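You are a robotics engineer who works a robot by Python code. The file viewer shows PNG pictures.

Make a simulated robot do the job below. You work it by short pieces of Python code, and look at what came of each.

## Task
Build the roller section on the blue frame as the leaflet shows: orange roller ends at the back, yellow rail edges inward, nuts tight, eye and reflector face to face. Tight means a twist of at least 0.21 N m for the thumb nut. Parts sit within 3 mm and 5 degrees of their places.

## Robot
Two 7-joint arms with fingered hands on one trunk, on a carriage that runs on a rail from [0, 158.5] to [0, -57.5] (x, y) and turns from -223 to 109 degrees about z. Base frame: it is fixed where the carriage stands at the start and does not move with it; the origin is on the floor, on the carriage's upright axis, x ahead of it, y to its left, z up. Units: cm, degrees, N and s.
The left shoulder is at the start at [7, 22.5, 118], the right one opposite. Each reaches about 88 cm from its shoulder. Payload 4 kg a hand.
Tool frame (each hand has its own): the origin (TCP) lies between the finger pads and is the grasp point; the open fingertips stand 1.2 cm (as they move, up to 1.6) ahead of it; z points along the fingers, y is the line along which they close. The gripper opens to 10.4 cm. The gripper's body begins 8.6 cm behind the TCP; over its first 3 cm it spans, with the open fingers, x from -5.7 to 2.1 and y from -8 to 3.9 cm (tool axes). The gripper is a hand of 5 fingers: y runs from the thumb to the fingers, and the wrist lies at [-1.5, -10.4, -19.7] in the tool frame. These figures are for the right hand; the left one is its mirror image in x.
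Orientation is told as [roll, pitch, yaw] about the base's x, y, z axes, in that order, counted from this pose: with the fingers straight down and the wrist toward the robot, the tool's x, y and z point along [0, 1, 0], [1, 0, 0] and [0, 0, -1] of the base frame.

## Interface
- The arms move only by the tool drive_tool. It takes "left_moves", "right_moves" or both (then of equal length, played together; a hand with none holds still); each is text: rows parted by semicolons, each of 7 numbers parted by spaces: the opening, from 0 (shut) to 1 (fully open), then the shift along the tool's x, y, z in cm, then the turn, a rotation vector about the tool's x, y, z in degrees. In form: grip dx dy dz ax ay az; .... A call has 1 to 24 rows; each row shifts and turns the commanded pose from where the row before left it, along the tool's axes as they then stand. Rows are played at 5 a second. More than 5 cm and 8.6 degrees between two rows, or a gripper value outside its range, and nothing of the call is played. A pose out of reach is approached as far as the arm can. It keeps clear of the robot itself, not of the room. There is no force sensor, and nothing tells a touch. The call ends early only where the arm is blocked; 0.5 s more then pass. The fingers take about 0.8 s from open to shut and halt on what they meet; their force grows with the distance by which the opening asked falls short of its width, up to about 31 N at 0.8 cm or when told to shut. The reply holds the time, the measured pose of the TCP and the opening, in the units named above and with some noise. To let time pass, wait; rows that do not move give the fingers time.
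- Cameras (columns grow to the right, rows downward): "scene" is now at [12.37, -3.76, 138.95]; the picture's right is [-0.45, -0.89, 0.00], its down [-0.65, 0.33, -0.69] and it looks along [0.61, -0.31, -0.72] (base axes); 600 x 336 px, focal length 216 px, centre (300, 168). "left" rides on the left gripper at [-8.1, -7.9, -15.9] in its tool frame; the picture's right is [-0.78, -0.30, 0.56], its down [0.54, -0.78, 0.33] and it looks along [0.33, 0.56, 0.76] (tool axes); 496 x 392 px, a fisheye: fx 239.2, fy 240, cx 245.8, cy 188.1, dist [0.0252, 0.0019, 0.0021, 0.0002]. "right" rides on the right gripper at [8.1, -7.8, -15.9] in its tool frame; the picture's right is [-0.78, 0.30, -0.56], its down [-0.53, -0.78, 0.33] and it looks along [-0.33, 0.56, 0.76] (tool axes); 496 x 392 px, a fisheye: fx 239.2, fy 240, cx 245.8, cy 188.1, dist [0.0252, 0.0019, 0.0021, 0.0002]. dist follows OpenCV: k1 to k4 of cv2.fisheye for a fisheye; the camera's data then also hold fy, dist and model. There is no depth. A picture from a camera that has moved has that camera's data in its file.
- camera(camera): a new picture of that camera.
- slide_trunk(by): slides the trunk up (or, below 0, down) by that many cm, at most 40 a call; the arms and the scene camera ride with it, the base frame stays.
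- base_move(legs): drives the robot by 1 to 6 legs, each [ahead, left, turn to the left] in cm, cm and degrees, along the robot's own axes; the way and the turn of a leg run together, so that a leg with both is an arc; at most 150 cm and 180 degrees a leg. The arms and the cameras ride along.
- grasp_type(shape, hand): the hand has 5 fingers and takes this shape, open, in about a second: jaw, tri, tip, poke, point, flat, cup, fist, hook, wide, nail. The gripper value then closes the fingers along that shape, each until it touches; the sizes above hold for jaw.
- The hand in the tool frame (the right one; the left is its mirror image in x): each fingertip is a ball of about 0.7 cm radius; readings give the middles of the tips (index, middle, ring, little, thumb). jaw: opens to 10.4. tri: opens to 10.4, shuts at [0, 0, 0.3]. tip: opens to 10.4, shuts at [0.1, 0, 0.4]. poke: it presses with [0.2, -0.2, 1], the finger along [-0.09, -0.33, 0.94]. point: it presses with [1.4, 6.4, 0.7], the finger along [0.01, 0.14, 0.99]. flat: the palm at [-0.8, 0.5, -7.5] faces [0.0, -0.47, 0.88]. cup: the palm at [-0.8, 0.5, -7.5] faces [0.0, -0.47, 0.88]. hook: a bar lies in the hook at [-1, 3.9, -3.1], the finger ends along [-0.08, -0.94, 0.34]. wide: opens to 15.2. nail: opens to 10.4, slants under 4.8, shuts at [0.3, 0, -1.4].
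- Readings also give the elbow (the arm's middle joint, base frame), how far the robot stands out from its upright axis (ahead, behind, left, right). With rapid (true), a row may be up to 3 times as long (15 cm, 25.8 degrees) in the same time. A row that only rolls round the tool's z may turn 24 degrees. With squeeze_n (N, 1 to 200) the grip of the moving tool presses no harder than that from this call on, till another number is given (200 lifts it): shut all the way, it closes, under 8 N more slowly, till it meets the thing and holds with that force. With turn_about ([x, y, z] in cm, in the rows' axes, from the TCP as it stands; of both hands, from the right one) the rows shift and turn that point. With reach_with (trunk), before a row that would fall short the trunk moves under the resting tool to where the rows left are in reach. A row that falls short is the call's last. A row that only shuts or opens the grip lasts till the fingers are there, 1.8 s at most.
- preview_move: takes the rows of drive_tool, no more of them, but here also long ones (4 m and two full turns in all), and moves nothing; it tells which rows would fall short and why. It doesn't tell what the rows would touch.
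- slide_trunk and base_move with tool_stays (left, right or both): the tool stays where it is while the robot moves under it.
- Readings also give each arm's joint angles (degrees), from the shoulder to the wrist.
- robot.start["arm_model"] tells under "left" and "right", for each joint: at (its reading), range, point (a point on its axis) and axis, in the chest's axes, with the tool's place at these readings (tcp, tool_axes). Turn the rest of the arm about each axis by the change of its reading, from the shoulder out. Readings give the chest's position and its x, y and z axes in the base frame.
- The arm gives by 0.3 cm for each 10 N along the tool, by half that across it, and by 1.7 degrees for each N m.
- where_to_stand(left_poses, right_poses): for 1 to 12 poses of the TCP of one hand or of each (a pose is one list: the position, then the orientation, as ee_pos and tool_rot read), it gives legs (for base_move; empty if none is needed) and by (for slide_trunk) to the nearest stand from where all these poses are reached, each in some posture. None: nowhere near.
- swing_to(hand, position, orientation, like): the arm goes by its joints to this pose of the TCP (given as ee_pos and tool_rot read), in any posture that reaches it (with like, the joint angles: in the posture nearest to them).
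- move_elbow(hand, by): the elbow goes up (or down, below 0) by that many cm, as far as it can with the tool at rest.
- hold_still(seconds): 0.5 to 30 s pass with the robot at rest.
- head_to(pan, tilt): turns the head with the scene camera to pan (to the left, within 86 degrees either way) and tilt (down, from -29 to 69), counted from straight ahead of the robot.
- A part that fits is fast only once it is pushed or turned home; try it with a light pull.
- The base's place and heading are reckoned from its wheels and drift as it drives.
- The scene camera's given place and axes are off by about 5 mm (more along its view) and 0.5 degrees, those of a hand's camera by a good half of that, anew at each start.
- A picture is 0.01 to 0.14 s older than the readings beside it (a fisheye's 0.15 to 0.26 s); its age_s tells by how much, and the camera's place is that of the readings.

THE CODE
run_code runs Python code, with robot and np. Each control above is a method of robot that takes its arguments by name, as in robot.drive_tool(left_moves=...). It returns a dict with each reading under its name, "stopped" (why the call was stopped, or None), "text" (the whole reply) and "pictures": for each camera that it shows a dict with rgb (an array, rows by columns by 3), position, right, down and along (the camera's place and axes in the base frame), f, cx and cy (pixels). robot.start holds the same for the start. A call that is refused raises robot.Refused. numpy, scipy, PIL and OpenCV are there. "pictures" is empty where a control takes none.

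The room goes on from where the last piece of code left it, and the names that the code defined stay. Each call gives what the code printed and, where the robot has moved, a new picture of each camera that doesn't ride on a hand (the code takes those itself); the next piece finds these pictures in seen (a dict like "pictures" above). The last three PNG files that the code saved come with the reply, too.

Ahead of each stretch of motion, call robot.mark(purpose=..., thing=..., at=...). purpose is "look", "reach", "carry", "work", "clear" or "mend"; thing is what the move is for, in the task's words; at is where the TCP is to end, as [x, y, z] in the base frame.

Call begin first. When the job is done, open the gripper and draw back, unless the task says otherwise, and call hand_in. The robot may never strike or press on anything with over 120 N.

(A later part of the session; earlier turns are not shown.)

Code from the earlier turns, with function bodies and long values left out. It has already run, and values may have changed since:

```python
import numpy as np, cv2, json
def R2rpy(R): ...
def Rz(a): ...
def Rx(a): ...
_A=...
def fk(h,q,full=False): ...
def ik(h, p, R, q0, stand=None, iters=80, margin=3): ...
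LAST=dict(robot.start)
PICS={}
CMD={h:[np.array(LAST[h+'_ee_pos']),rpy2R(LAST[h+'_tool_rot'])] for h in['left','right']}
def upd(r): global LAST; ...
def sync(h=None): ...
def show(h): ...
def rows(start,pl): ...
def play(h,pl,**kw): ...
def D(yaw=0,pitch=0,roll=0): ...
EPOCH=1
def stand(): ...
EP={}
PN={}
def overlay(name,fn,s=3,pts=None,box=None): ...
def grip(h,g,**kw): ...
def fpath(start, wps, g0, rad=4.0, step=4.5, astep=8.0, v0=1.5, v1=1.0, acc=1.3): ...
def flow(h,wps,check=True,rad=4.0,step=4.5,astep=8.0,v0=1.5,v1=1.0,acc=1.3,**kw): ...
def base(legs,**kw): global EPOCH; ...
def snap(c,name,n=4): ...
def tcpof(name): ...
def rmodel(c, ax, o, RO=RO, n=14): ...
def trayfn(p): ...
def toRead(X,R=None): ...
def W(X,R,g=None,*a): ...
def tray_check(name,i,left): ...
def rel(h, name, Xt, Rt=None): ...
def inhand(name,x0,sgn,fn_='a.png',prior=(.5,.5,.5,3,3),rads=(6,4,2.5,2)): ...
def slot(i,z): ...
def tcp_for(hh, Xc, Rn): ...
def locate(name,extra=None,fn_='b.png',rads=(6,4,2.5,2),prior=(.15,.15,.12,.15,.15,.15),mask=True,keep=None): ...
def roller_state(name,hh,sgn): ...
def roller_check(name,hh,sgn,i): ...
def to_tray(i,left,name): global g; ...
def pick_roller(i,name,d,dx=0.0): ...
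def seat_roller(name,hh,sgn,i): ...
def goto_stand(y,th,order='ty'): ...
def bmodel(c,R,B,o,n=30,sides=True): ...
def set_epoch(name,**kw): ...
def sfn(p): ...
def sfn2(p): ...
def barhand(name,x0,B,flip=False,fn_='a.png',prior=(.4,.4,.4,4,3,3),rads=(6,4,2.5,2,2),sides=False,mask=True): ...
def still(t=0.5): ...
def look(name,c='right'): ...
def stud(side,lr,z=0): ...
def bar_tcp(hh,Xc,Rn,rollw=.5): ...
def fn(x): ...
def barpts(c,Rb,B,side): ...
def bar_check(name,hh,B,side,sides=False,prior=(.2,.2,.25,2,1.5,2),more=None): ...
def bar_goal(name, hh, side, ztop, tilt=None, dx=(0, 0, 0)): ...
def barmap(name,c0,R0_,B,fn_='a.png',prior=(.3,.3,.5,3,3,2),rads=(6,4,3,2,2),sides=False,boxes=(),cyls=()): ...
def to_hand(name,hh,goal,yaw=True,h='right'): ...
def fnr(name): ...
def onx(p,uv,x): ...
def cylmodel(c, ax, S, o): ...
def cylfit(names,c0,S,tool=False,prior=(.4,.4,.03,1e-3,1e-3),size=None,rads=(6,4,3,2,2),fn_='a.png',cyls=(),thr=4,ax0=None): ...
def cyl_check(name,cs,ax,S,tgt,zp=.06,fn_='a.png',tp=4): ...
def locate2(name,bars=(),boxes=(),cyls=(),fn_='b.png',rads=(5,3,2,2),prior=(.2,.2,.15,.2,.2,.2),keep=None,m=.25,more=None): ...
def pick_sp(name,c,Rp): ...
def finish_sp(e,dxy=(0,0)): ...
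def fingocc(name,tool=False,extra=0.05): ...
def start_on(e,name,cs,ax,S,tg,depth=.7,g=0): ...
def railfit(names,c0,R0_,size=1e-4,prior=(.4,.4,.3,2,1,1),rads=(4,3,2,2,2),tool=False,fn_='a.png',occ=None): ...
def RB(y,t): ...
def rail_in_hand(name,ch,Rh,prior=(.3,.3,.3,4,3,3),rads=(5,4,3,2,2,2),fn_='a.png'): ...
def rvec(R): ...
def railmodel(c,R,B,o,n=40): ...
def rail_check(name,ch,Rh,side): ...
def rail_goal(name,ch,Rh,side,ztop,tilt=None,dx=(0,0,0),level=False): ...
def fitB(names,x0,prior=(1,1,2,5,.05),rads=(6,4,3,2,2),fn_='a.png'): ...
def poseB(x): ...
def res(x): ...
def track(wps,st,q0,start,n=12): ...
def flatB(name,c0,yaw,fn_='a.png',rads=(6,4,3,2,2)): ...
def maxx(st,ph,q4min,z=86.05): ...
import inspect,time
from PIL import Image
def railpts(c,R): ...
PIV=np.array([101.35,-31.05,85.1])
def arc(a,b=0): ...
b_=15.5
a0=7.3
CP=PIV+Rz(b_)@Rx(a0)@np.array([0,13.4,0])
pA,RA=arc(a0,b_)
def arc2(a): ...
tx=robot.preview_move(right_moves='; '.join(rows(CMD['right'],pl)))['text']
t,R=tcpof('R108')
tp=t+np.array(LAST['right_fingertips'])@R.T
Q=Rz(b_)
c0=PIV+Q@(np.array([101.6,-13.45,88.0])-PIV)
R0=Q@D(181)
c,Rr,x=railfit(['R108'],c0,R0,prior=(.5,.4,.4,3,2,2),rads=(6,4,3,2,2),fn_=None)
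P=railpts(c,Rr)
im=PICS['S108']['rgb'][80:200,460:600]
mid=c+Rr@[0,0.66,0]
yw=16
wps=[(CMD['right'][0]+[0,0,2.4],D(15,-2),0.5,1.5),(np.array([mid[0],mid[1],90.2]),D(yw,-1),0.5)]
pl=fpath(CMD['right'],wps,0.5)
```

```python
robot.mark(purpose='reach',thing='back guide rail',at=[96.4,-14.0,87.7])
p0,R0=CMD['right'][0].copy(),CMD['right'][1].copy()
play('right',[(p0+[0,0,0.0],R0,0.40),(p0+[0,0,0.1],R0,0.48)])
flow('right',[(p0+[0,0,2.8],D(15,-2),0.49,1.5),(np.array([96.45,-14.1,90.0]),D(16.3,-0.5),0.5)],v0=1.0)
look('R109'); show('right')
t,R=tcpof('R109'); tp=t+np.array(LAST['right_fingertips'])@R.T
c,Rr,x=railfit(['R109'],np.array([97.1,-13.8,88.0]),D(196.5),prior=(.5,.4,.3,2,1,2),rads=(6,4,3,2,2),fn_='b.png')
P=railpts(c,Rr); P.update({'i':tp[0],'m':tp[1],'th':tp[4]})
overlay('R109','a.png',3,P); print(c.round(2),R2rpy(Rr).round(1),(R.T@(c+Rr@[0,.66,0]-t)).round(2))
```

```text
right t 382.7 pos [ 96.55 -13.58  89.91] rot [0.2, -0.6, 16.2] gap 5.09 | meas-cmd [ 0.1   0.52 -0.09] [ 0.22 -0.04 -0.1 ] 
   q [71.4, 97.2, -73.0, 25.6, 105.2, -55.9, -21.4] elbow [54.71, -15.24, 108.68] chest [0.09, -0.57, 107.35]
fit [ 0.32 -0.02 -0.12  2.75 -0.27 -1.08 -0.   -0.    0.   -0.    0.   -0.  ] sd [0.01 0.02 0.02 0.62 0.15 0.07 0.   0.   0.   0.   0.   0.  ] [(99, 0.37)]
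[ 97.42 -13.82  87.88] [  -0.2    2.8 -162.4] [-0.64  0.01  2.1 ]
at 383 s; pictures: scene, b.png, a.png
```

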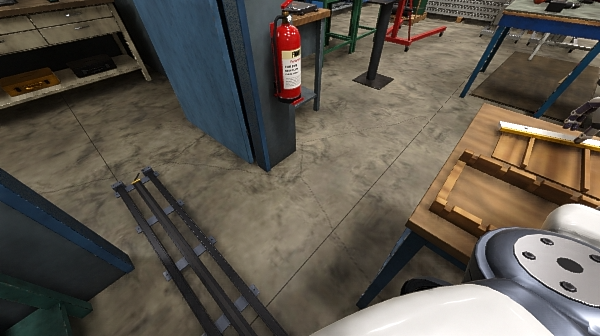

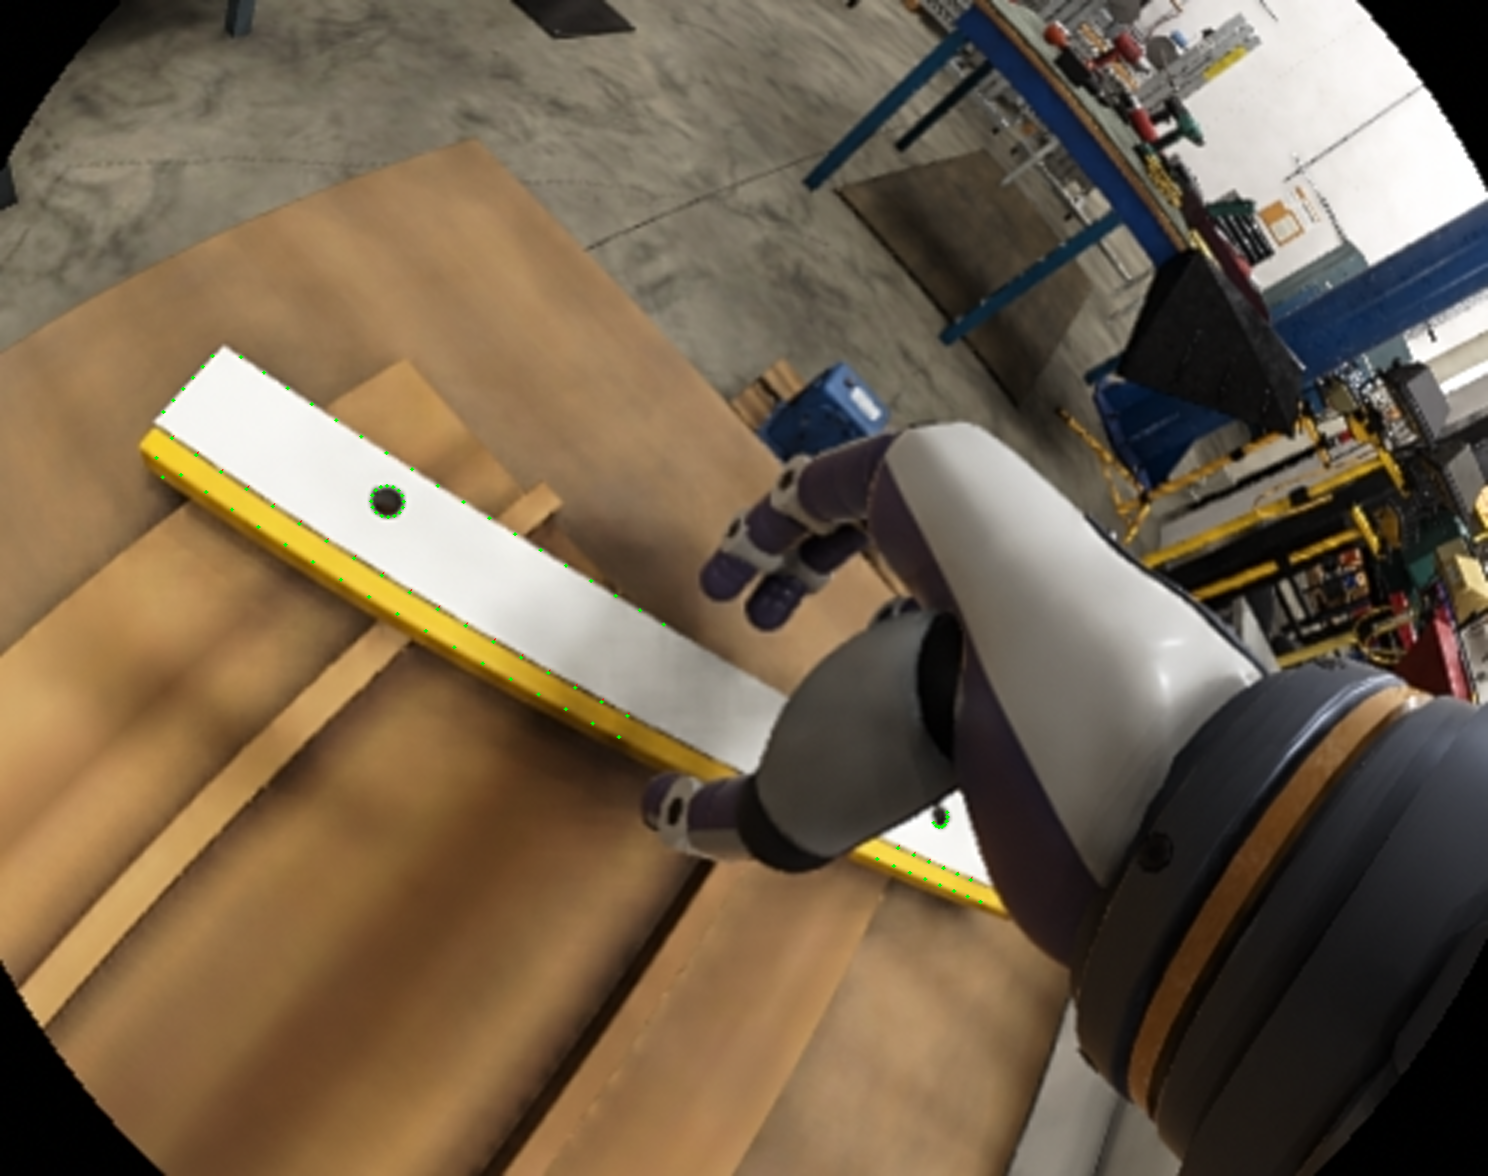

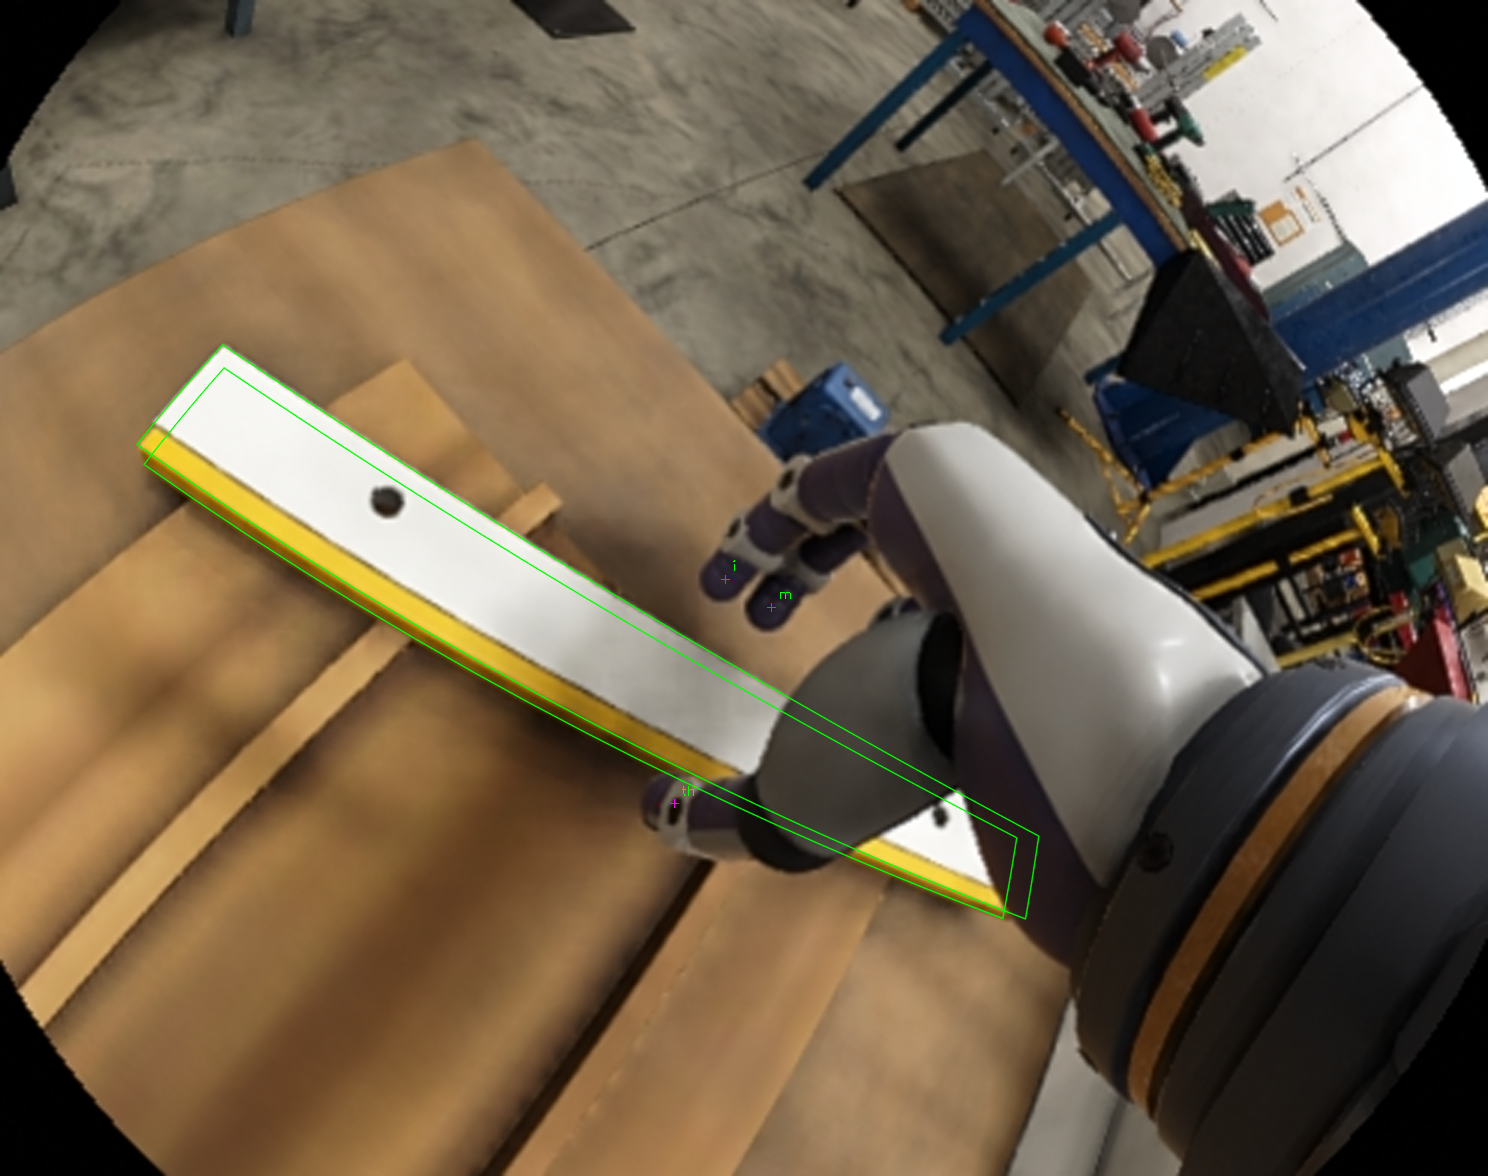

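```python
Rg=D(17.6,0); mid=c+Rr@[0,.66,0]; mid[2]=87.88
pg,Rc=rel('right','R109',mid-Rg@[0.12,0,-0.25],Rg); pg=pg+[0,0.15,0]
print(pg.round(2))
flow('right',[(pg,Rc,0.49)],v0=0.9,v1=0.4,acc=0.5)
look('R110'); show('right')
ch,Rh=rail_in_hand('R110',np.array([0.12,0.66,-0.25]),Rz(180)); print(ch.round(2),rvec(Rz(180).T@Rh).round(1))
```

```text
[ 96.69 -14.67  87.68]
right t 384.3 pos [ 96.46 -14.4   87.6 ] rot [-0.2, 0.0, 17.8] gap 5.09 | meas-cmd [-0.23  0.27 -0.08] [-0.01 -0.11  0.07] 
   q [73.3, 94.2, -80.4, 18.6, 113.9, -55.3, -29.0] elbow [55.17, -13.68, 107.86] chest [0.09, -0.57, 107.35]
fit [-0.16  0.03 -0.15  2.6   0.04  0.39 -0.   -0.    0.   -0.   -0.   -0.  ] sd [0.02 0.07 0.15 0.77 0.46 0.19 0.   0.   0.   0.   0.   0.  ] [(86, 0.16)]
[-0.04  0.69 -0.4 ] [2.6 0.  0.4]
at 384 s; pictures: scene, a.png
```

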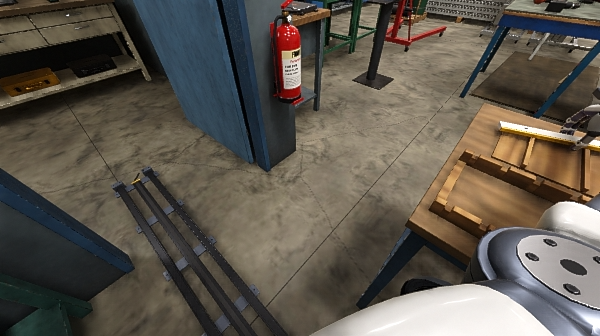

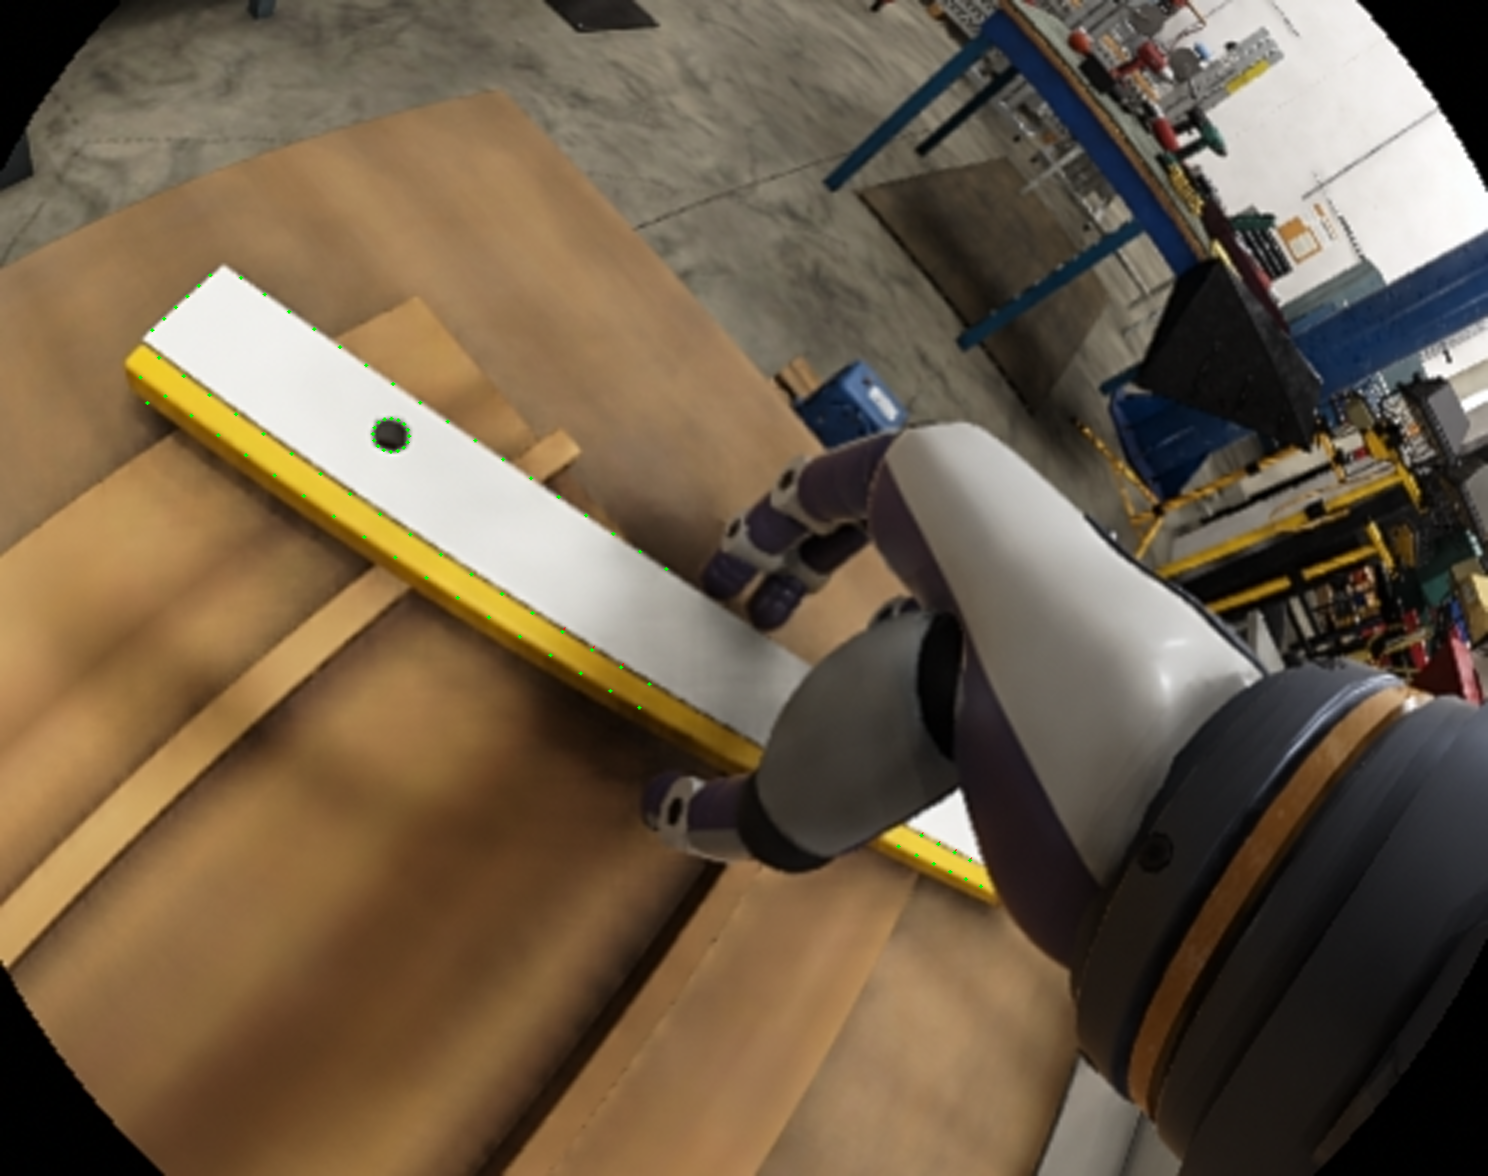

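```python
grip('right',0.28,squeeze_n=16); show('right')
print(LAST["right joints allow a turn about the tool's z of"], LAST['trunk travel left (down, up)'])
print(LAST['text'])
```

```text
right t 385.9 pos [ 96.47 -14.42  87.56] rot [-0.2, 0.0, 17.8] gap 3.39 | meas-cmd [-0.22  0.25 -0.12] [-0.01 -0.11  0.07] 
   q [73.3, 94.2, -80.5, 18.6, 114.0, -55.3, -29.0] elbow [55.17, -13.68, 107.86] chest [0.11, -0.58, 107.35]
[70.0, 0.0] [-56.9, 37.1]
time: 385.9
left_ee_pos: [-21.74, 54.57, 111.16]
left_tool_rot: [-0.1, -25.0, 69.7]
left_finger_gap: 10.38
left_shape: jaw
left_fingertips: [[-0.72, 5.79, 0.35], [1.09, 5.83, 0.44], [2.8, 6.01, 0.01], [4.31, 5.64, -1.88], [-0.05, -5.9, 0.28]]
left_joint angles: [103.4, 97.7, -63.8, 129.3, 80.2, -69.2, 34.8]
left_elbow: [-51.31, 22.73, 107.4]
right_ee_pos: [96.47, -14.42, 87.56]
right_tool_rot: [-0.2, 0.0, 17.8]
right_finger_gap: 3.39
right_shape: tri
right_fingertips: [[0.92, 2.28, 0.39], [-0.98, 2.32, 0.4], [-2.42, -0.72, -6.1], [-3.55, -0.76, -6.64], [0.06, -2.49, 0.28]]
right_joint angles: [73.3, 94.2, -80.5, 18.6, 114.0, -55.3, -29.0]
right_elbow: [55.17, -13.68, 107.86]
right joints allow a turn about the tool's z of: [70.0, 0.0]
trunk travel left (down, up): [-56.9, 37.1]
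robot x, y, heading: [0.31, -0.3, 69.7]
stands out: [174.2, 78.5, 74.3, 101.3]
chest position: [0.11, -0.58, 107.35]
chest axes: [[0.3446, 0.9388, 0.0], [-0.9388, 0.3446, 0.0002], [0.0002, 0.0, 1.0]]
head pan, tilt: [-27.0, 46.4]
at 386 s; pictures: scene
```

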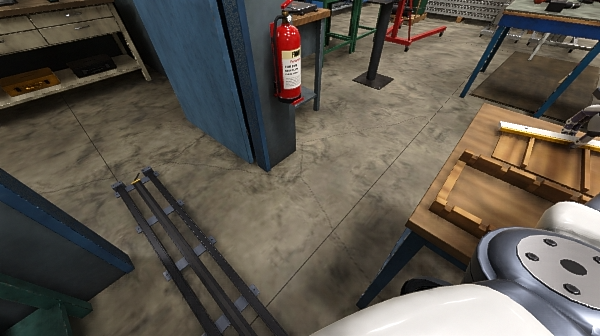

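```python
m_=_A['right']
def mgn(q):
    a=np.minimum(q-m_['rng'][:,0],m_['rng'][:,1]-q); a=a.copy(); a[3]=min(q[3]-12,144-q[3]); return a
def cost(q): return np.sum(np.exp(-mgn(q)/12.))
def relax(p,R,q,st,n=2,step=5):
    for it in range(n):
        pp,RR,pts,axs=fk('right',q,True); J=np.vstack([np.cross(axs,pp-pts).T,20*axs.T]); nv=np.linalg.svd(J)[2][-1]
        sg=1 if cost(q+nv)<cost(q-nv) else -1
        a,e=ik('right',p,R,q+sg*step*nv,st,6,margin=1)
        if e<.05 and cost(a)<cost(q): q=a
        else: break
    return q
def yawrange(p,st,y0=-10,dy=12,mm=6):
    q,e=ik('right',p,D(y0),[75,50,-75,80,80,-70,0],st,50,margin=1)
    if e>.05: return None
    q0=relax(p,D(y0),q,st,12,8)
    if mgn(q0).min()<mm: return None
    out=[]
    for sg in(-1,1):
        q=q0.copy(); y=y0
        while abs(y-y0)<220:
            a,e=ik('right',p,D(y+sg*dy),q,st,15,margin=1)
            if e>.05: break
            a=relax(p,D(y+sg*dy),a,st)
            if mgn(a).min()<mm or np.abs(a-q).max()>45: break
            q=a;y+=sg*dy
        out.append(y)
    return tuple(out)
t0=time.time()
for cz in (118,130,140):
  for st in ((-43,0),(-35,0),(-50,-15),(-43,20),(-33,22),(-52,22)):
    print(cz,st,[yawrange(stud(s,l,97.3),(*st,cz)) for s,l in((1,1),(1,-1),(-1,1),(-1,-1))])
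print(time.time()-t0)
```

```text
118 (-43, 0) [(-34, 62), (-82, 74), (-82, 194), (-94, 218)]
118 (-35, 0) [(-58, 74), (-94, 74), (-94, 218), (-94, 206)]
118 (-50, -15) [None, (-22, 38), None, (-106, 182)]
118 (-43, 20) [(-82, 110), (-118, 122), (-70, 218), None]
118 (-33, 22) [(-106, 122), (-118, 110), (-58, -10), None]
118 (-52, 22) [(-58, 98), (-106, 122), (-70, 218), None]
130 (-43, 0) [(-22, 62), (-70, 74), (-82, 218), (-82, 218)]
130 (-35, 0) [(-46, 62), (-82, 62), (-82, 218), (-94, 206)]
130 (-50, -15) [None, (-22, 26), None, (-94, 206)]
130 (-43, 20) [(-70, 98), (-118, 110), (-58, 218), (-70, 218)]
130 (-33, 22) [(-106, 110), (-130, 98), (-58, 218), (-70, 38)]
130 (-52, 22) [(-46, 86), (-106, 122), (-58, 218), (-58, 218)]
140 (-43, 0) [None, (-58, 50), (-94, 182), (-82, 218)]
140 (-35, 0) [(-34, 50), (-70, 50), (-82, 218), (-94, 206)]
140 (-50, -15) [None, None, None, (-106, 170)]
140 (-43, 20) [(-58, 86), (-106, 98), (-58, 218), (-82, 218)]
140 (-33, 22) [(-82, 98), (-118, 86), (-58, 218), (-94, 38)]
140 (-52, 22) [(-34, 74), (-94, 98), (-70, 218), (-70, 218)]
12.6647047996521
at 386 s; pictures: none, as the robot has not moved
```

```python
robot.mark(purpose='carry',thing='back guide rail',at=[71.7,-47.85,96.3])
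p0,R0=CMD['right'][0].copy(),CMD['right'][1].copy()
flow('right',[(p0+[-0.8,0.2,3.5],R0,0.28)],v0=0.6,v1=0.8,acc=0.6)
look('R111'); show('right')
ch,Rh=rail_in_hand('R111',ch,Rh); print(ch.round(2),rvec(Rz(180).T@Rh).round(1))
```

```text
right t 387.7 pos [ 95.97 -14.23  90.92] rot [-0.2, 0.0, 17.8] gap 3.34 | meas-cmd [ 0.08  0.24 -0.26] [-0.01 -0.11  0.07] 
   q [70.8, 98.7, -70.0, 27.0, 103.7, -58.2, -22.8] elbow [54.35, -16.02, 109.08] chest [0.12, -0.58, 107.35]
fit [-0.03 -0.18 -0.19 -2.25  0.04 -0.61 -0.   -0.    0.   -0.    0.   -0.  ] sd [0.02 0.07 0.15 0.75 0.47 0.19 0.   0.   0.   0.   0.   0.  ] [(86, 0.51)]
[-0.06  0.51 -0.59] [ 0.4  0.1 -0.2]
at 388 s; pictures: scene, a.png
```

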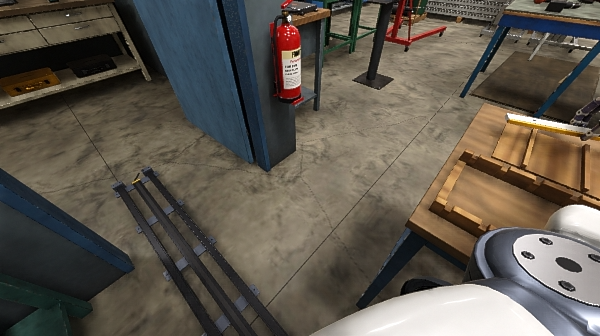

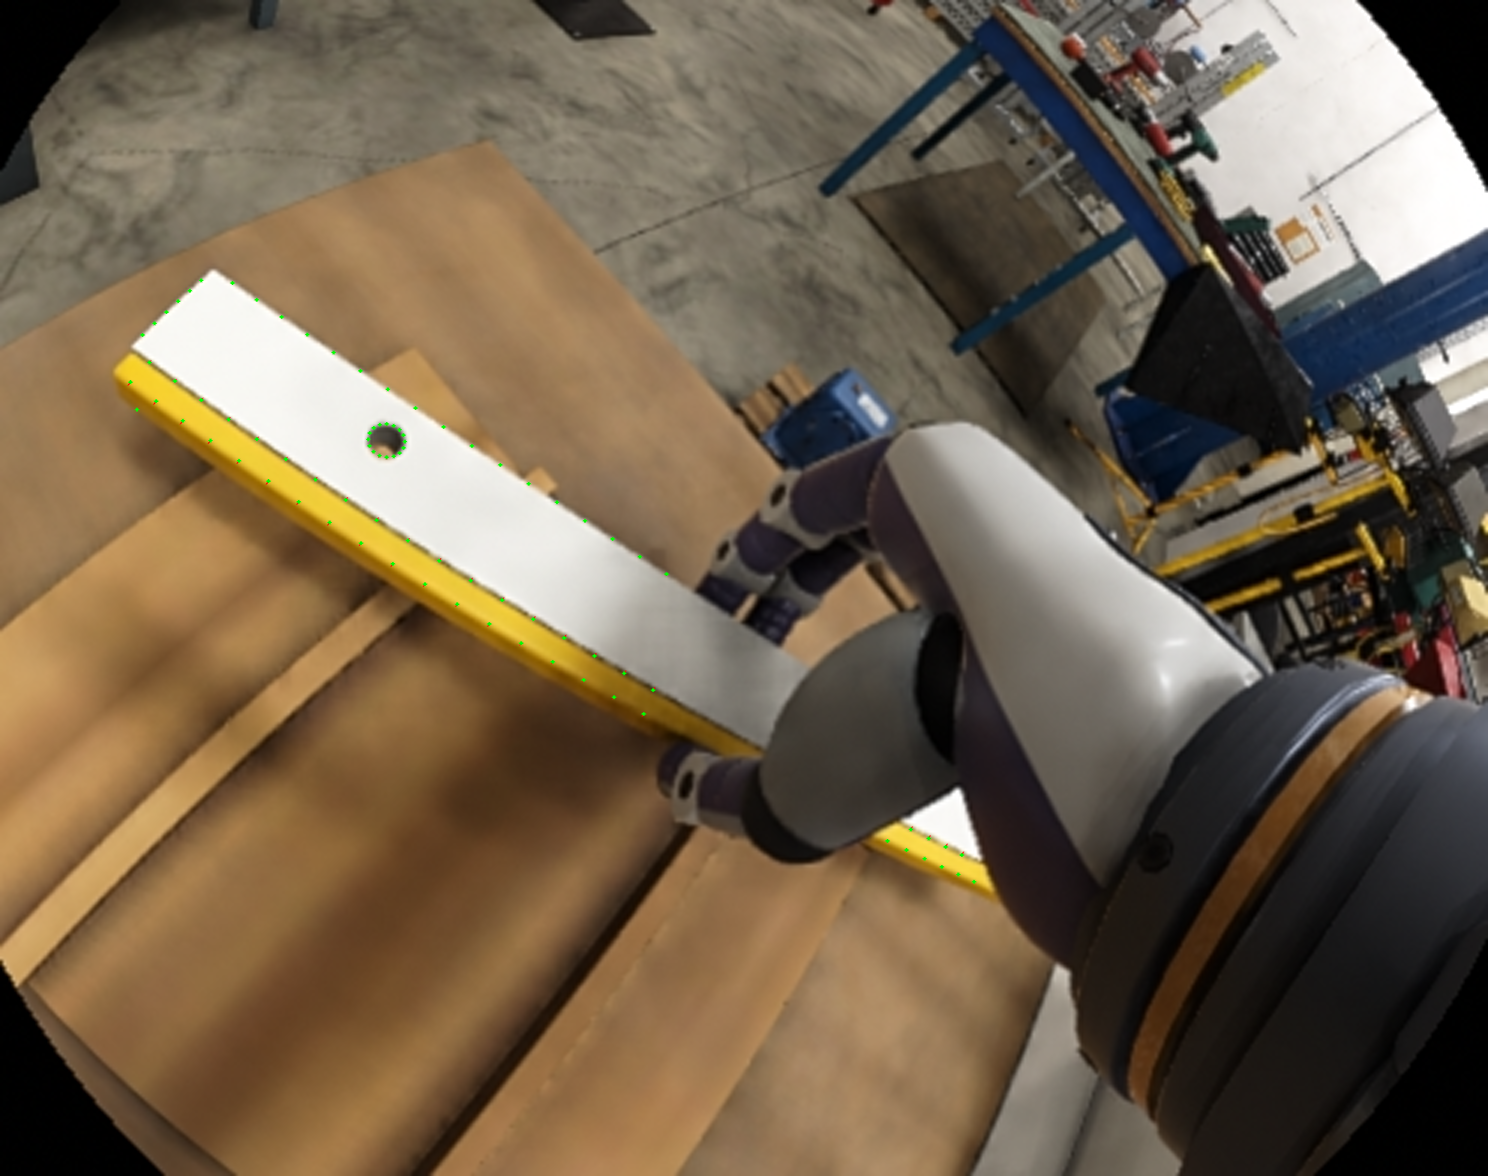

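```python
upd(robot.slide_trunk(by=12)); sync(); show('right')
z=CMD['right'][0][2]
for tg in ([71.2,-5.4],[78,-8],[82,-10]):
    pl=fpath(CMD['right'],[(np.array([*tg,z]),D(0),0.28)],0.28)
    print(tg,robot.preview_move(right_moves='; '.join(rows(CMD['right'],pl)))['text'][:300])
    print(track([(np.array([*tg,z]),D(0),0.28)],stand(),LAST['right_joint angles'],CMD['right']))
```

```text
right t 390.1 pos [ 95.91 -14.32 103.01] rot [-0.2, 0.0, 17.8] gap 3.33 | meas-cmd [0. 0. 0.] [0. 0. 0.] 
   q [72.3, 98.6, -70.8, 27.0, 103.0, -58.3, -22.7] elbow [54.45, -15.96, 120.85] chest [0.07, -0.5, 119.32]
[71.2, -5.4] every row is in reach
right fingertips at the last pose, as now bent (base frame): [[73.4, -4.5, 102.7], [73.4, -6.3, 102.7], [70.7, -7.8, 109.7], [70.5, -9.0, 110.2], [68.6, -5.4, 102.8]]
[(103, 37, 0.0), (117, 67, 0.01), (129, 92, 0.0), (136, 110, 0.0), (138, 117, 0.0)]
[78, -8] every row is in reach
right fingertips at the last pose, as now bent (base frame): [[80.2, -7.1, 102.7], [80.2, -8.9, 102.7], [77.5, -10.5, 109.7], [77.3, -11.7, 110.2], [75.4, -8.0, 102.8]]
[(104, 38, 0.0), (118, 69, 0.0), (129, 93, 0.0), (132, 101, 0.0)]
[82, -10] every row is in reach
right fingertips at the last pose, as now bent (base frame): [[84.2, -9.1, 102.6], [84.2, -10.9, 102.6], [81.5, -12.5, 109.7], [81.3, -13.7, 110.2], [79.4, -10.0, 102.8]]
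[(104, 38, 0.0), (119, 70, 0.0), (127, 88, 0.0)]
at 390 s; pictures: scene
```

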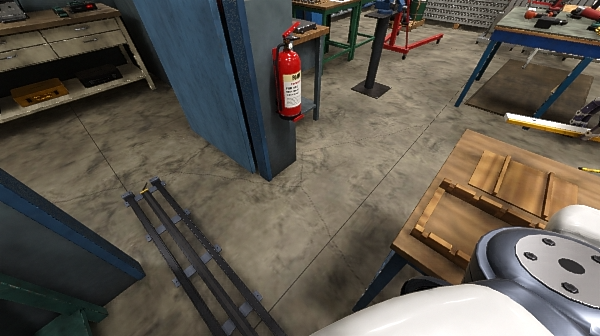

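```python
flow('right',[(np.array([72.0,-5.4,z]),D(0),0.28)]); show('right')
e=EP[EPOCH].copy()
base([[0,0,float(20-stand()[1])]],tool_stays='right'); EP[EPOCH]=e; show('right'); show('left')
```

```text
right t 392.3 pos [ 71.79  -5.5  102.9 ] rot [-0.3, -0.1, -0.1] gap 3.3 | meas-cmd [-0.21 -0.1  -0.11] [-0.3 -0.1 -0.1] 
   q [58.4, 137.0, -77.3, 116.5, 70.7, -51.6, 67.0] elbow [39.88, -29.04, 132.18] chest [0.09, -0.56, 119.58]
base [0.06, -0.77, 21.6] [0.13, -0.55, 119.2] 21.38
right t 399.6 pos [ 71.79  -3.73 102.91] rot [-0.1, 0.4, 1.1] gap 3.3 | meas-cmd [0. 0. 0.] [0. 0. 0.] 
   q [68.0, 43.3, -51.3, 92.0, 42.4, -92.3, 53.1] elbow [45.17, -30.53, 110.84] chest [0.13, -0.55, 119.2]
left t 399.6 pos [ 26.78  52.52 123.16] rot [0.0, -24.9, 21.3] gap 10.38 | meas-cmd [0. 0. 0.] [0. 0. 0.] 
   q [102.5, 97.8, -63.0, 129.2, 80.4, -69.0, 34.7] elbow [-16.87, 53.43, 119.78] chest [0.13, -0.55, 119.2]
at 400 s; pictures: scene
```

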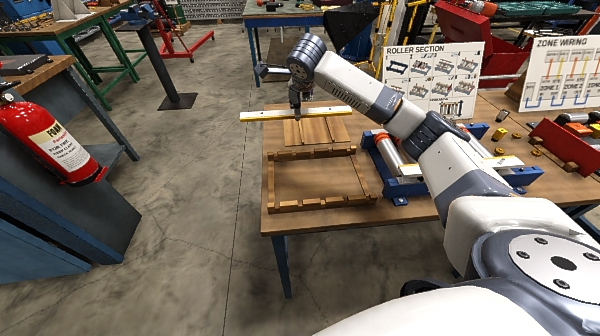

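```python
goto_stand(-44.5,stand()[1]); look('R112'); show('right')
ch,Rh,e,c,Rb=rail_check('R112',ch,Rh,1)
```

```text
base [0.3, -45.2, 22.1] [-0.02, -45.06, 119.3] 21.94
right t 403.5 pos [ 71.77 -47.65 103.02] rot [-0.1, 0.2, 1.7] gap 3.3 | meas-cmd [ 0.   -0.03  0.  ] [0. 0. 0.] 
   q [68.0, 43.3, -51.3, 92.0, 42.4, -92.3, 53.1] elbow [45.89, -74.73, 111.06] chest [-0.02, -45.1, 119.3]
fit [ 0.01  0.08  0.09  1.6  -0.46  0.44 -0.   -0.    0.   -0.   -0.   -0.  ] sd [0.02 0.07 0.15 0.75 0.47 0.2  0.   0.   0.   0.   0.   0.  ] [(85, 0.21)]
fit [-0.09 -0.16 -0.11 -0.16  0.04  0.02] sd [0.03 0.06 0.04 0.13 0.15 0.05] [(58, 0.1)]
in hand [-0.05  0.59 -0.49] [  -0.6    -3.07 -179.76] roll -1.6 PN [-0.09 -0.16 -0.11 -0.16  0.04  0.02] 
left hole-stud [-0.27  0.17  3.89] right hole-stud [0.29 0.17 3.83]
at 403 s; pictures: scene, a.png, b.png
```

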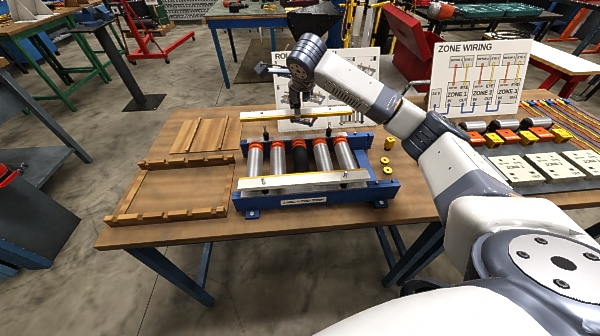

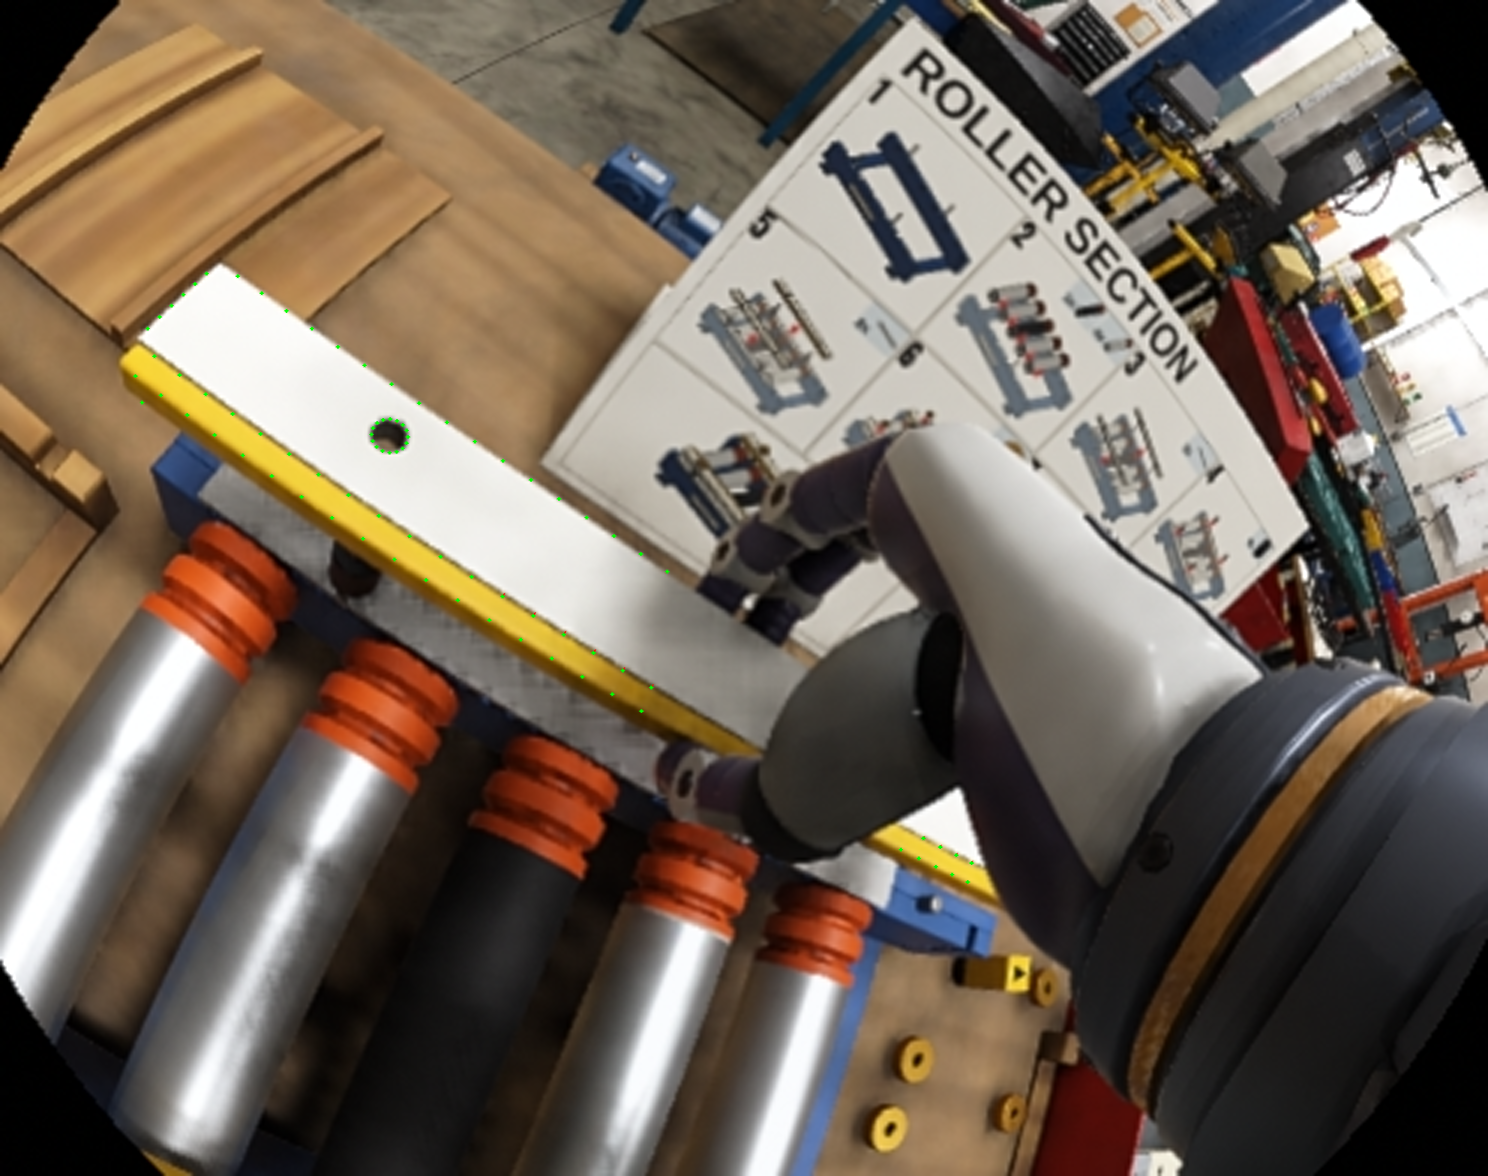

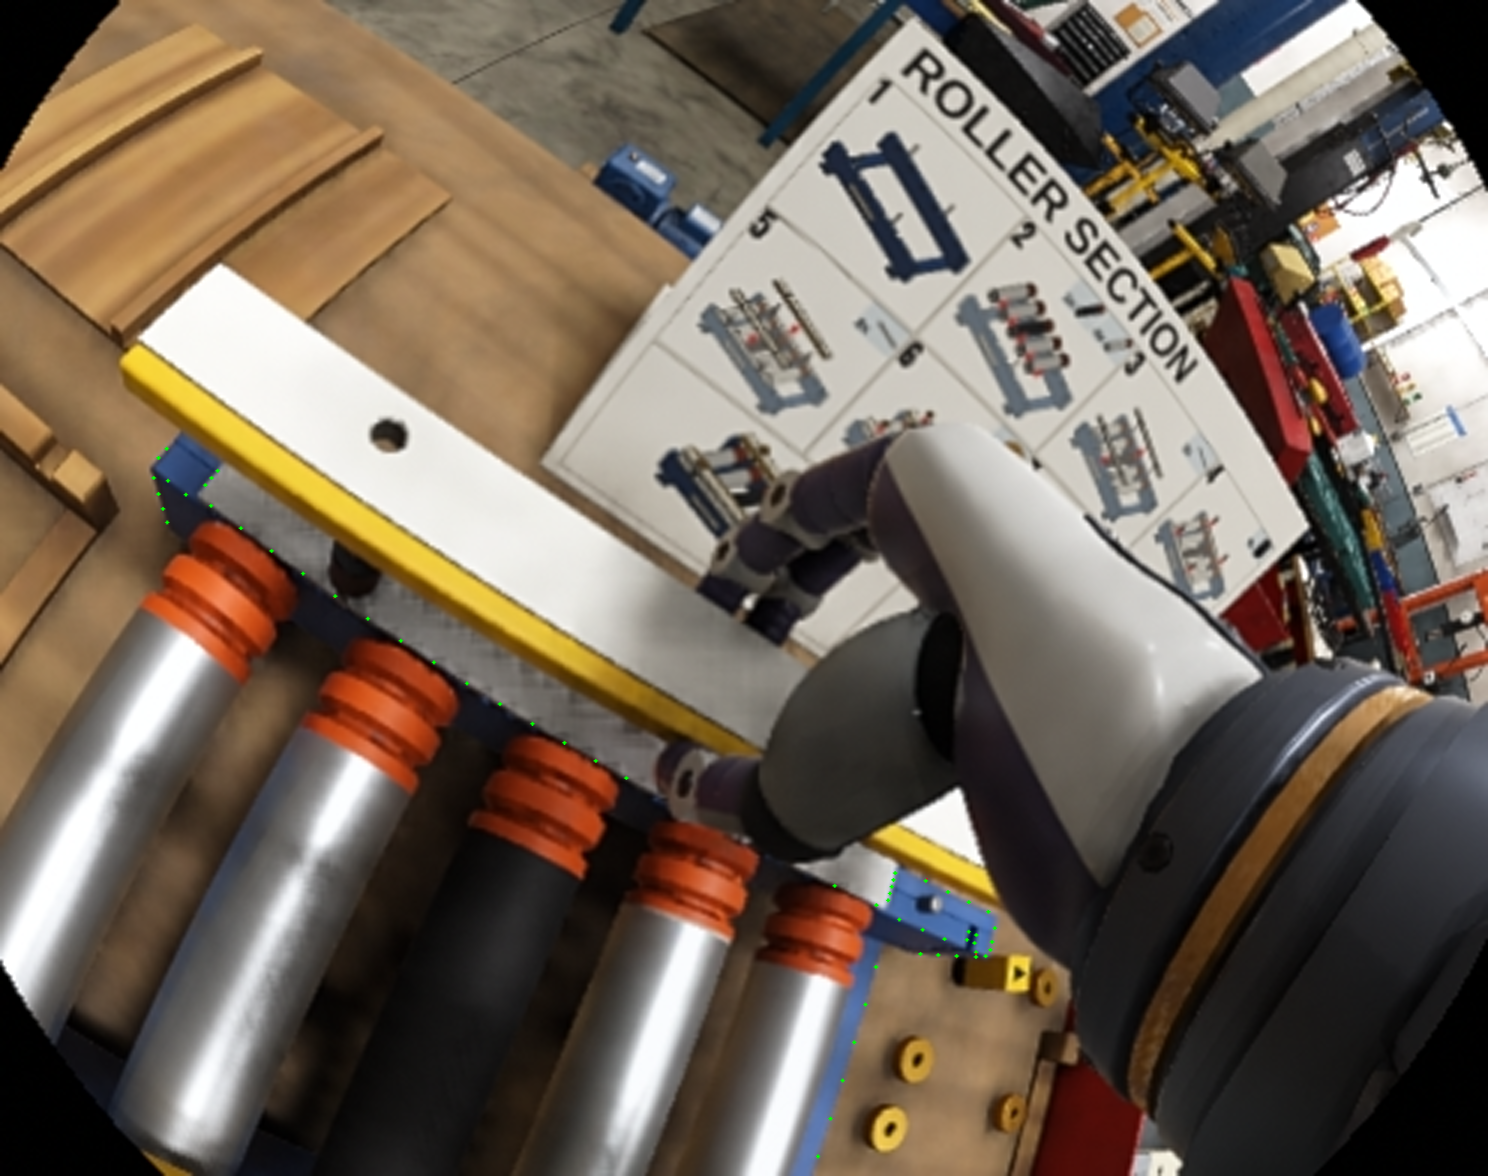

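```python
pg,Rc=rail_goal('R112',ch,Rh,1,99.95)
flow('right',[(pg,Rc,0.28)],v0=1.0,v1=0.5,acc=0.6)
EP[EPOCH]=EP[EPOCH]+[PN['R112'][0],PN['R112'][1],0]; PN['R112'][:2]=0
look('R113'); show('right')
ch,Rh,e,c,Rb=rail_check('R113',ch,Rh,1)
```

```text
right t 405.2 pos [ 72.05 -47.76  99.52] rot [0.0, 0.4, 0.5] gap 3.3 | meas-cmd [ 0.26  0.01 -0.04] [0.1  0.19 0.3 ] 
   q [64.5, 43.3, -52.0, 91.7, 39.9, -89.5, 55.2] elbow [45.17, -74.93, 109.33] chest [-0.02, -45.11, 119.3]
fit [ 0.   -0.01 -0.   -0.6   0.14  0.1  -0.   -0.    0.   -0.   -0.   -0.  ] sd [0.02 0.07 0.15 0.75 0.47 0.2  0.   0.   0.   0.   0.   0.  ] [(84, 0.3)]
fit [ 0.02 -0.06 -0.03 -0.01 -0.03  0.01] sd [0.03 0.06 0.05 0.15 0.17 0.06] [(34, 0.07)]
in hand [-0.04  0.58 -0.5 ] [  -0.38   -2.13 -179.67] roll -1.0 PN [ 0.02 -0.06 -0.03 -0.01 -0.03  0.01] 
left hole-stud [0.17 0.01 0.46] right hole-stud [0.23 0.01 0.38]
at 405 s; pictures: scene, a.png, b.png
```

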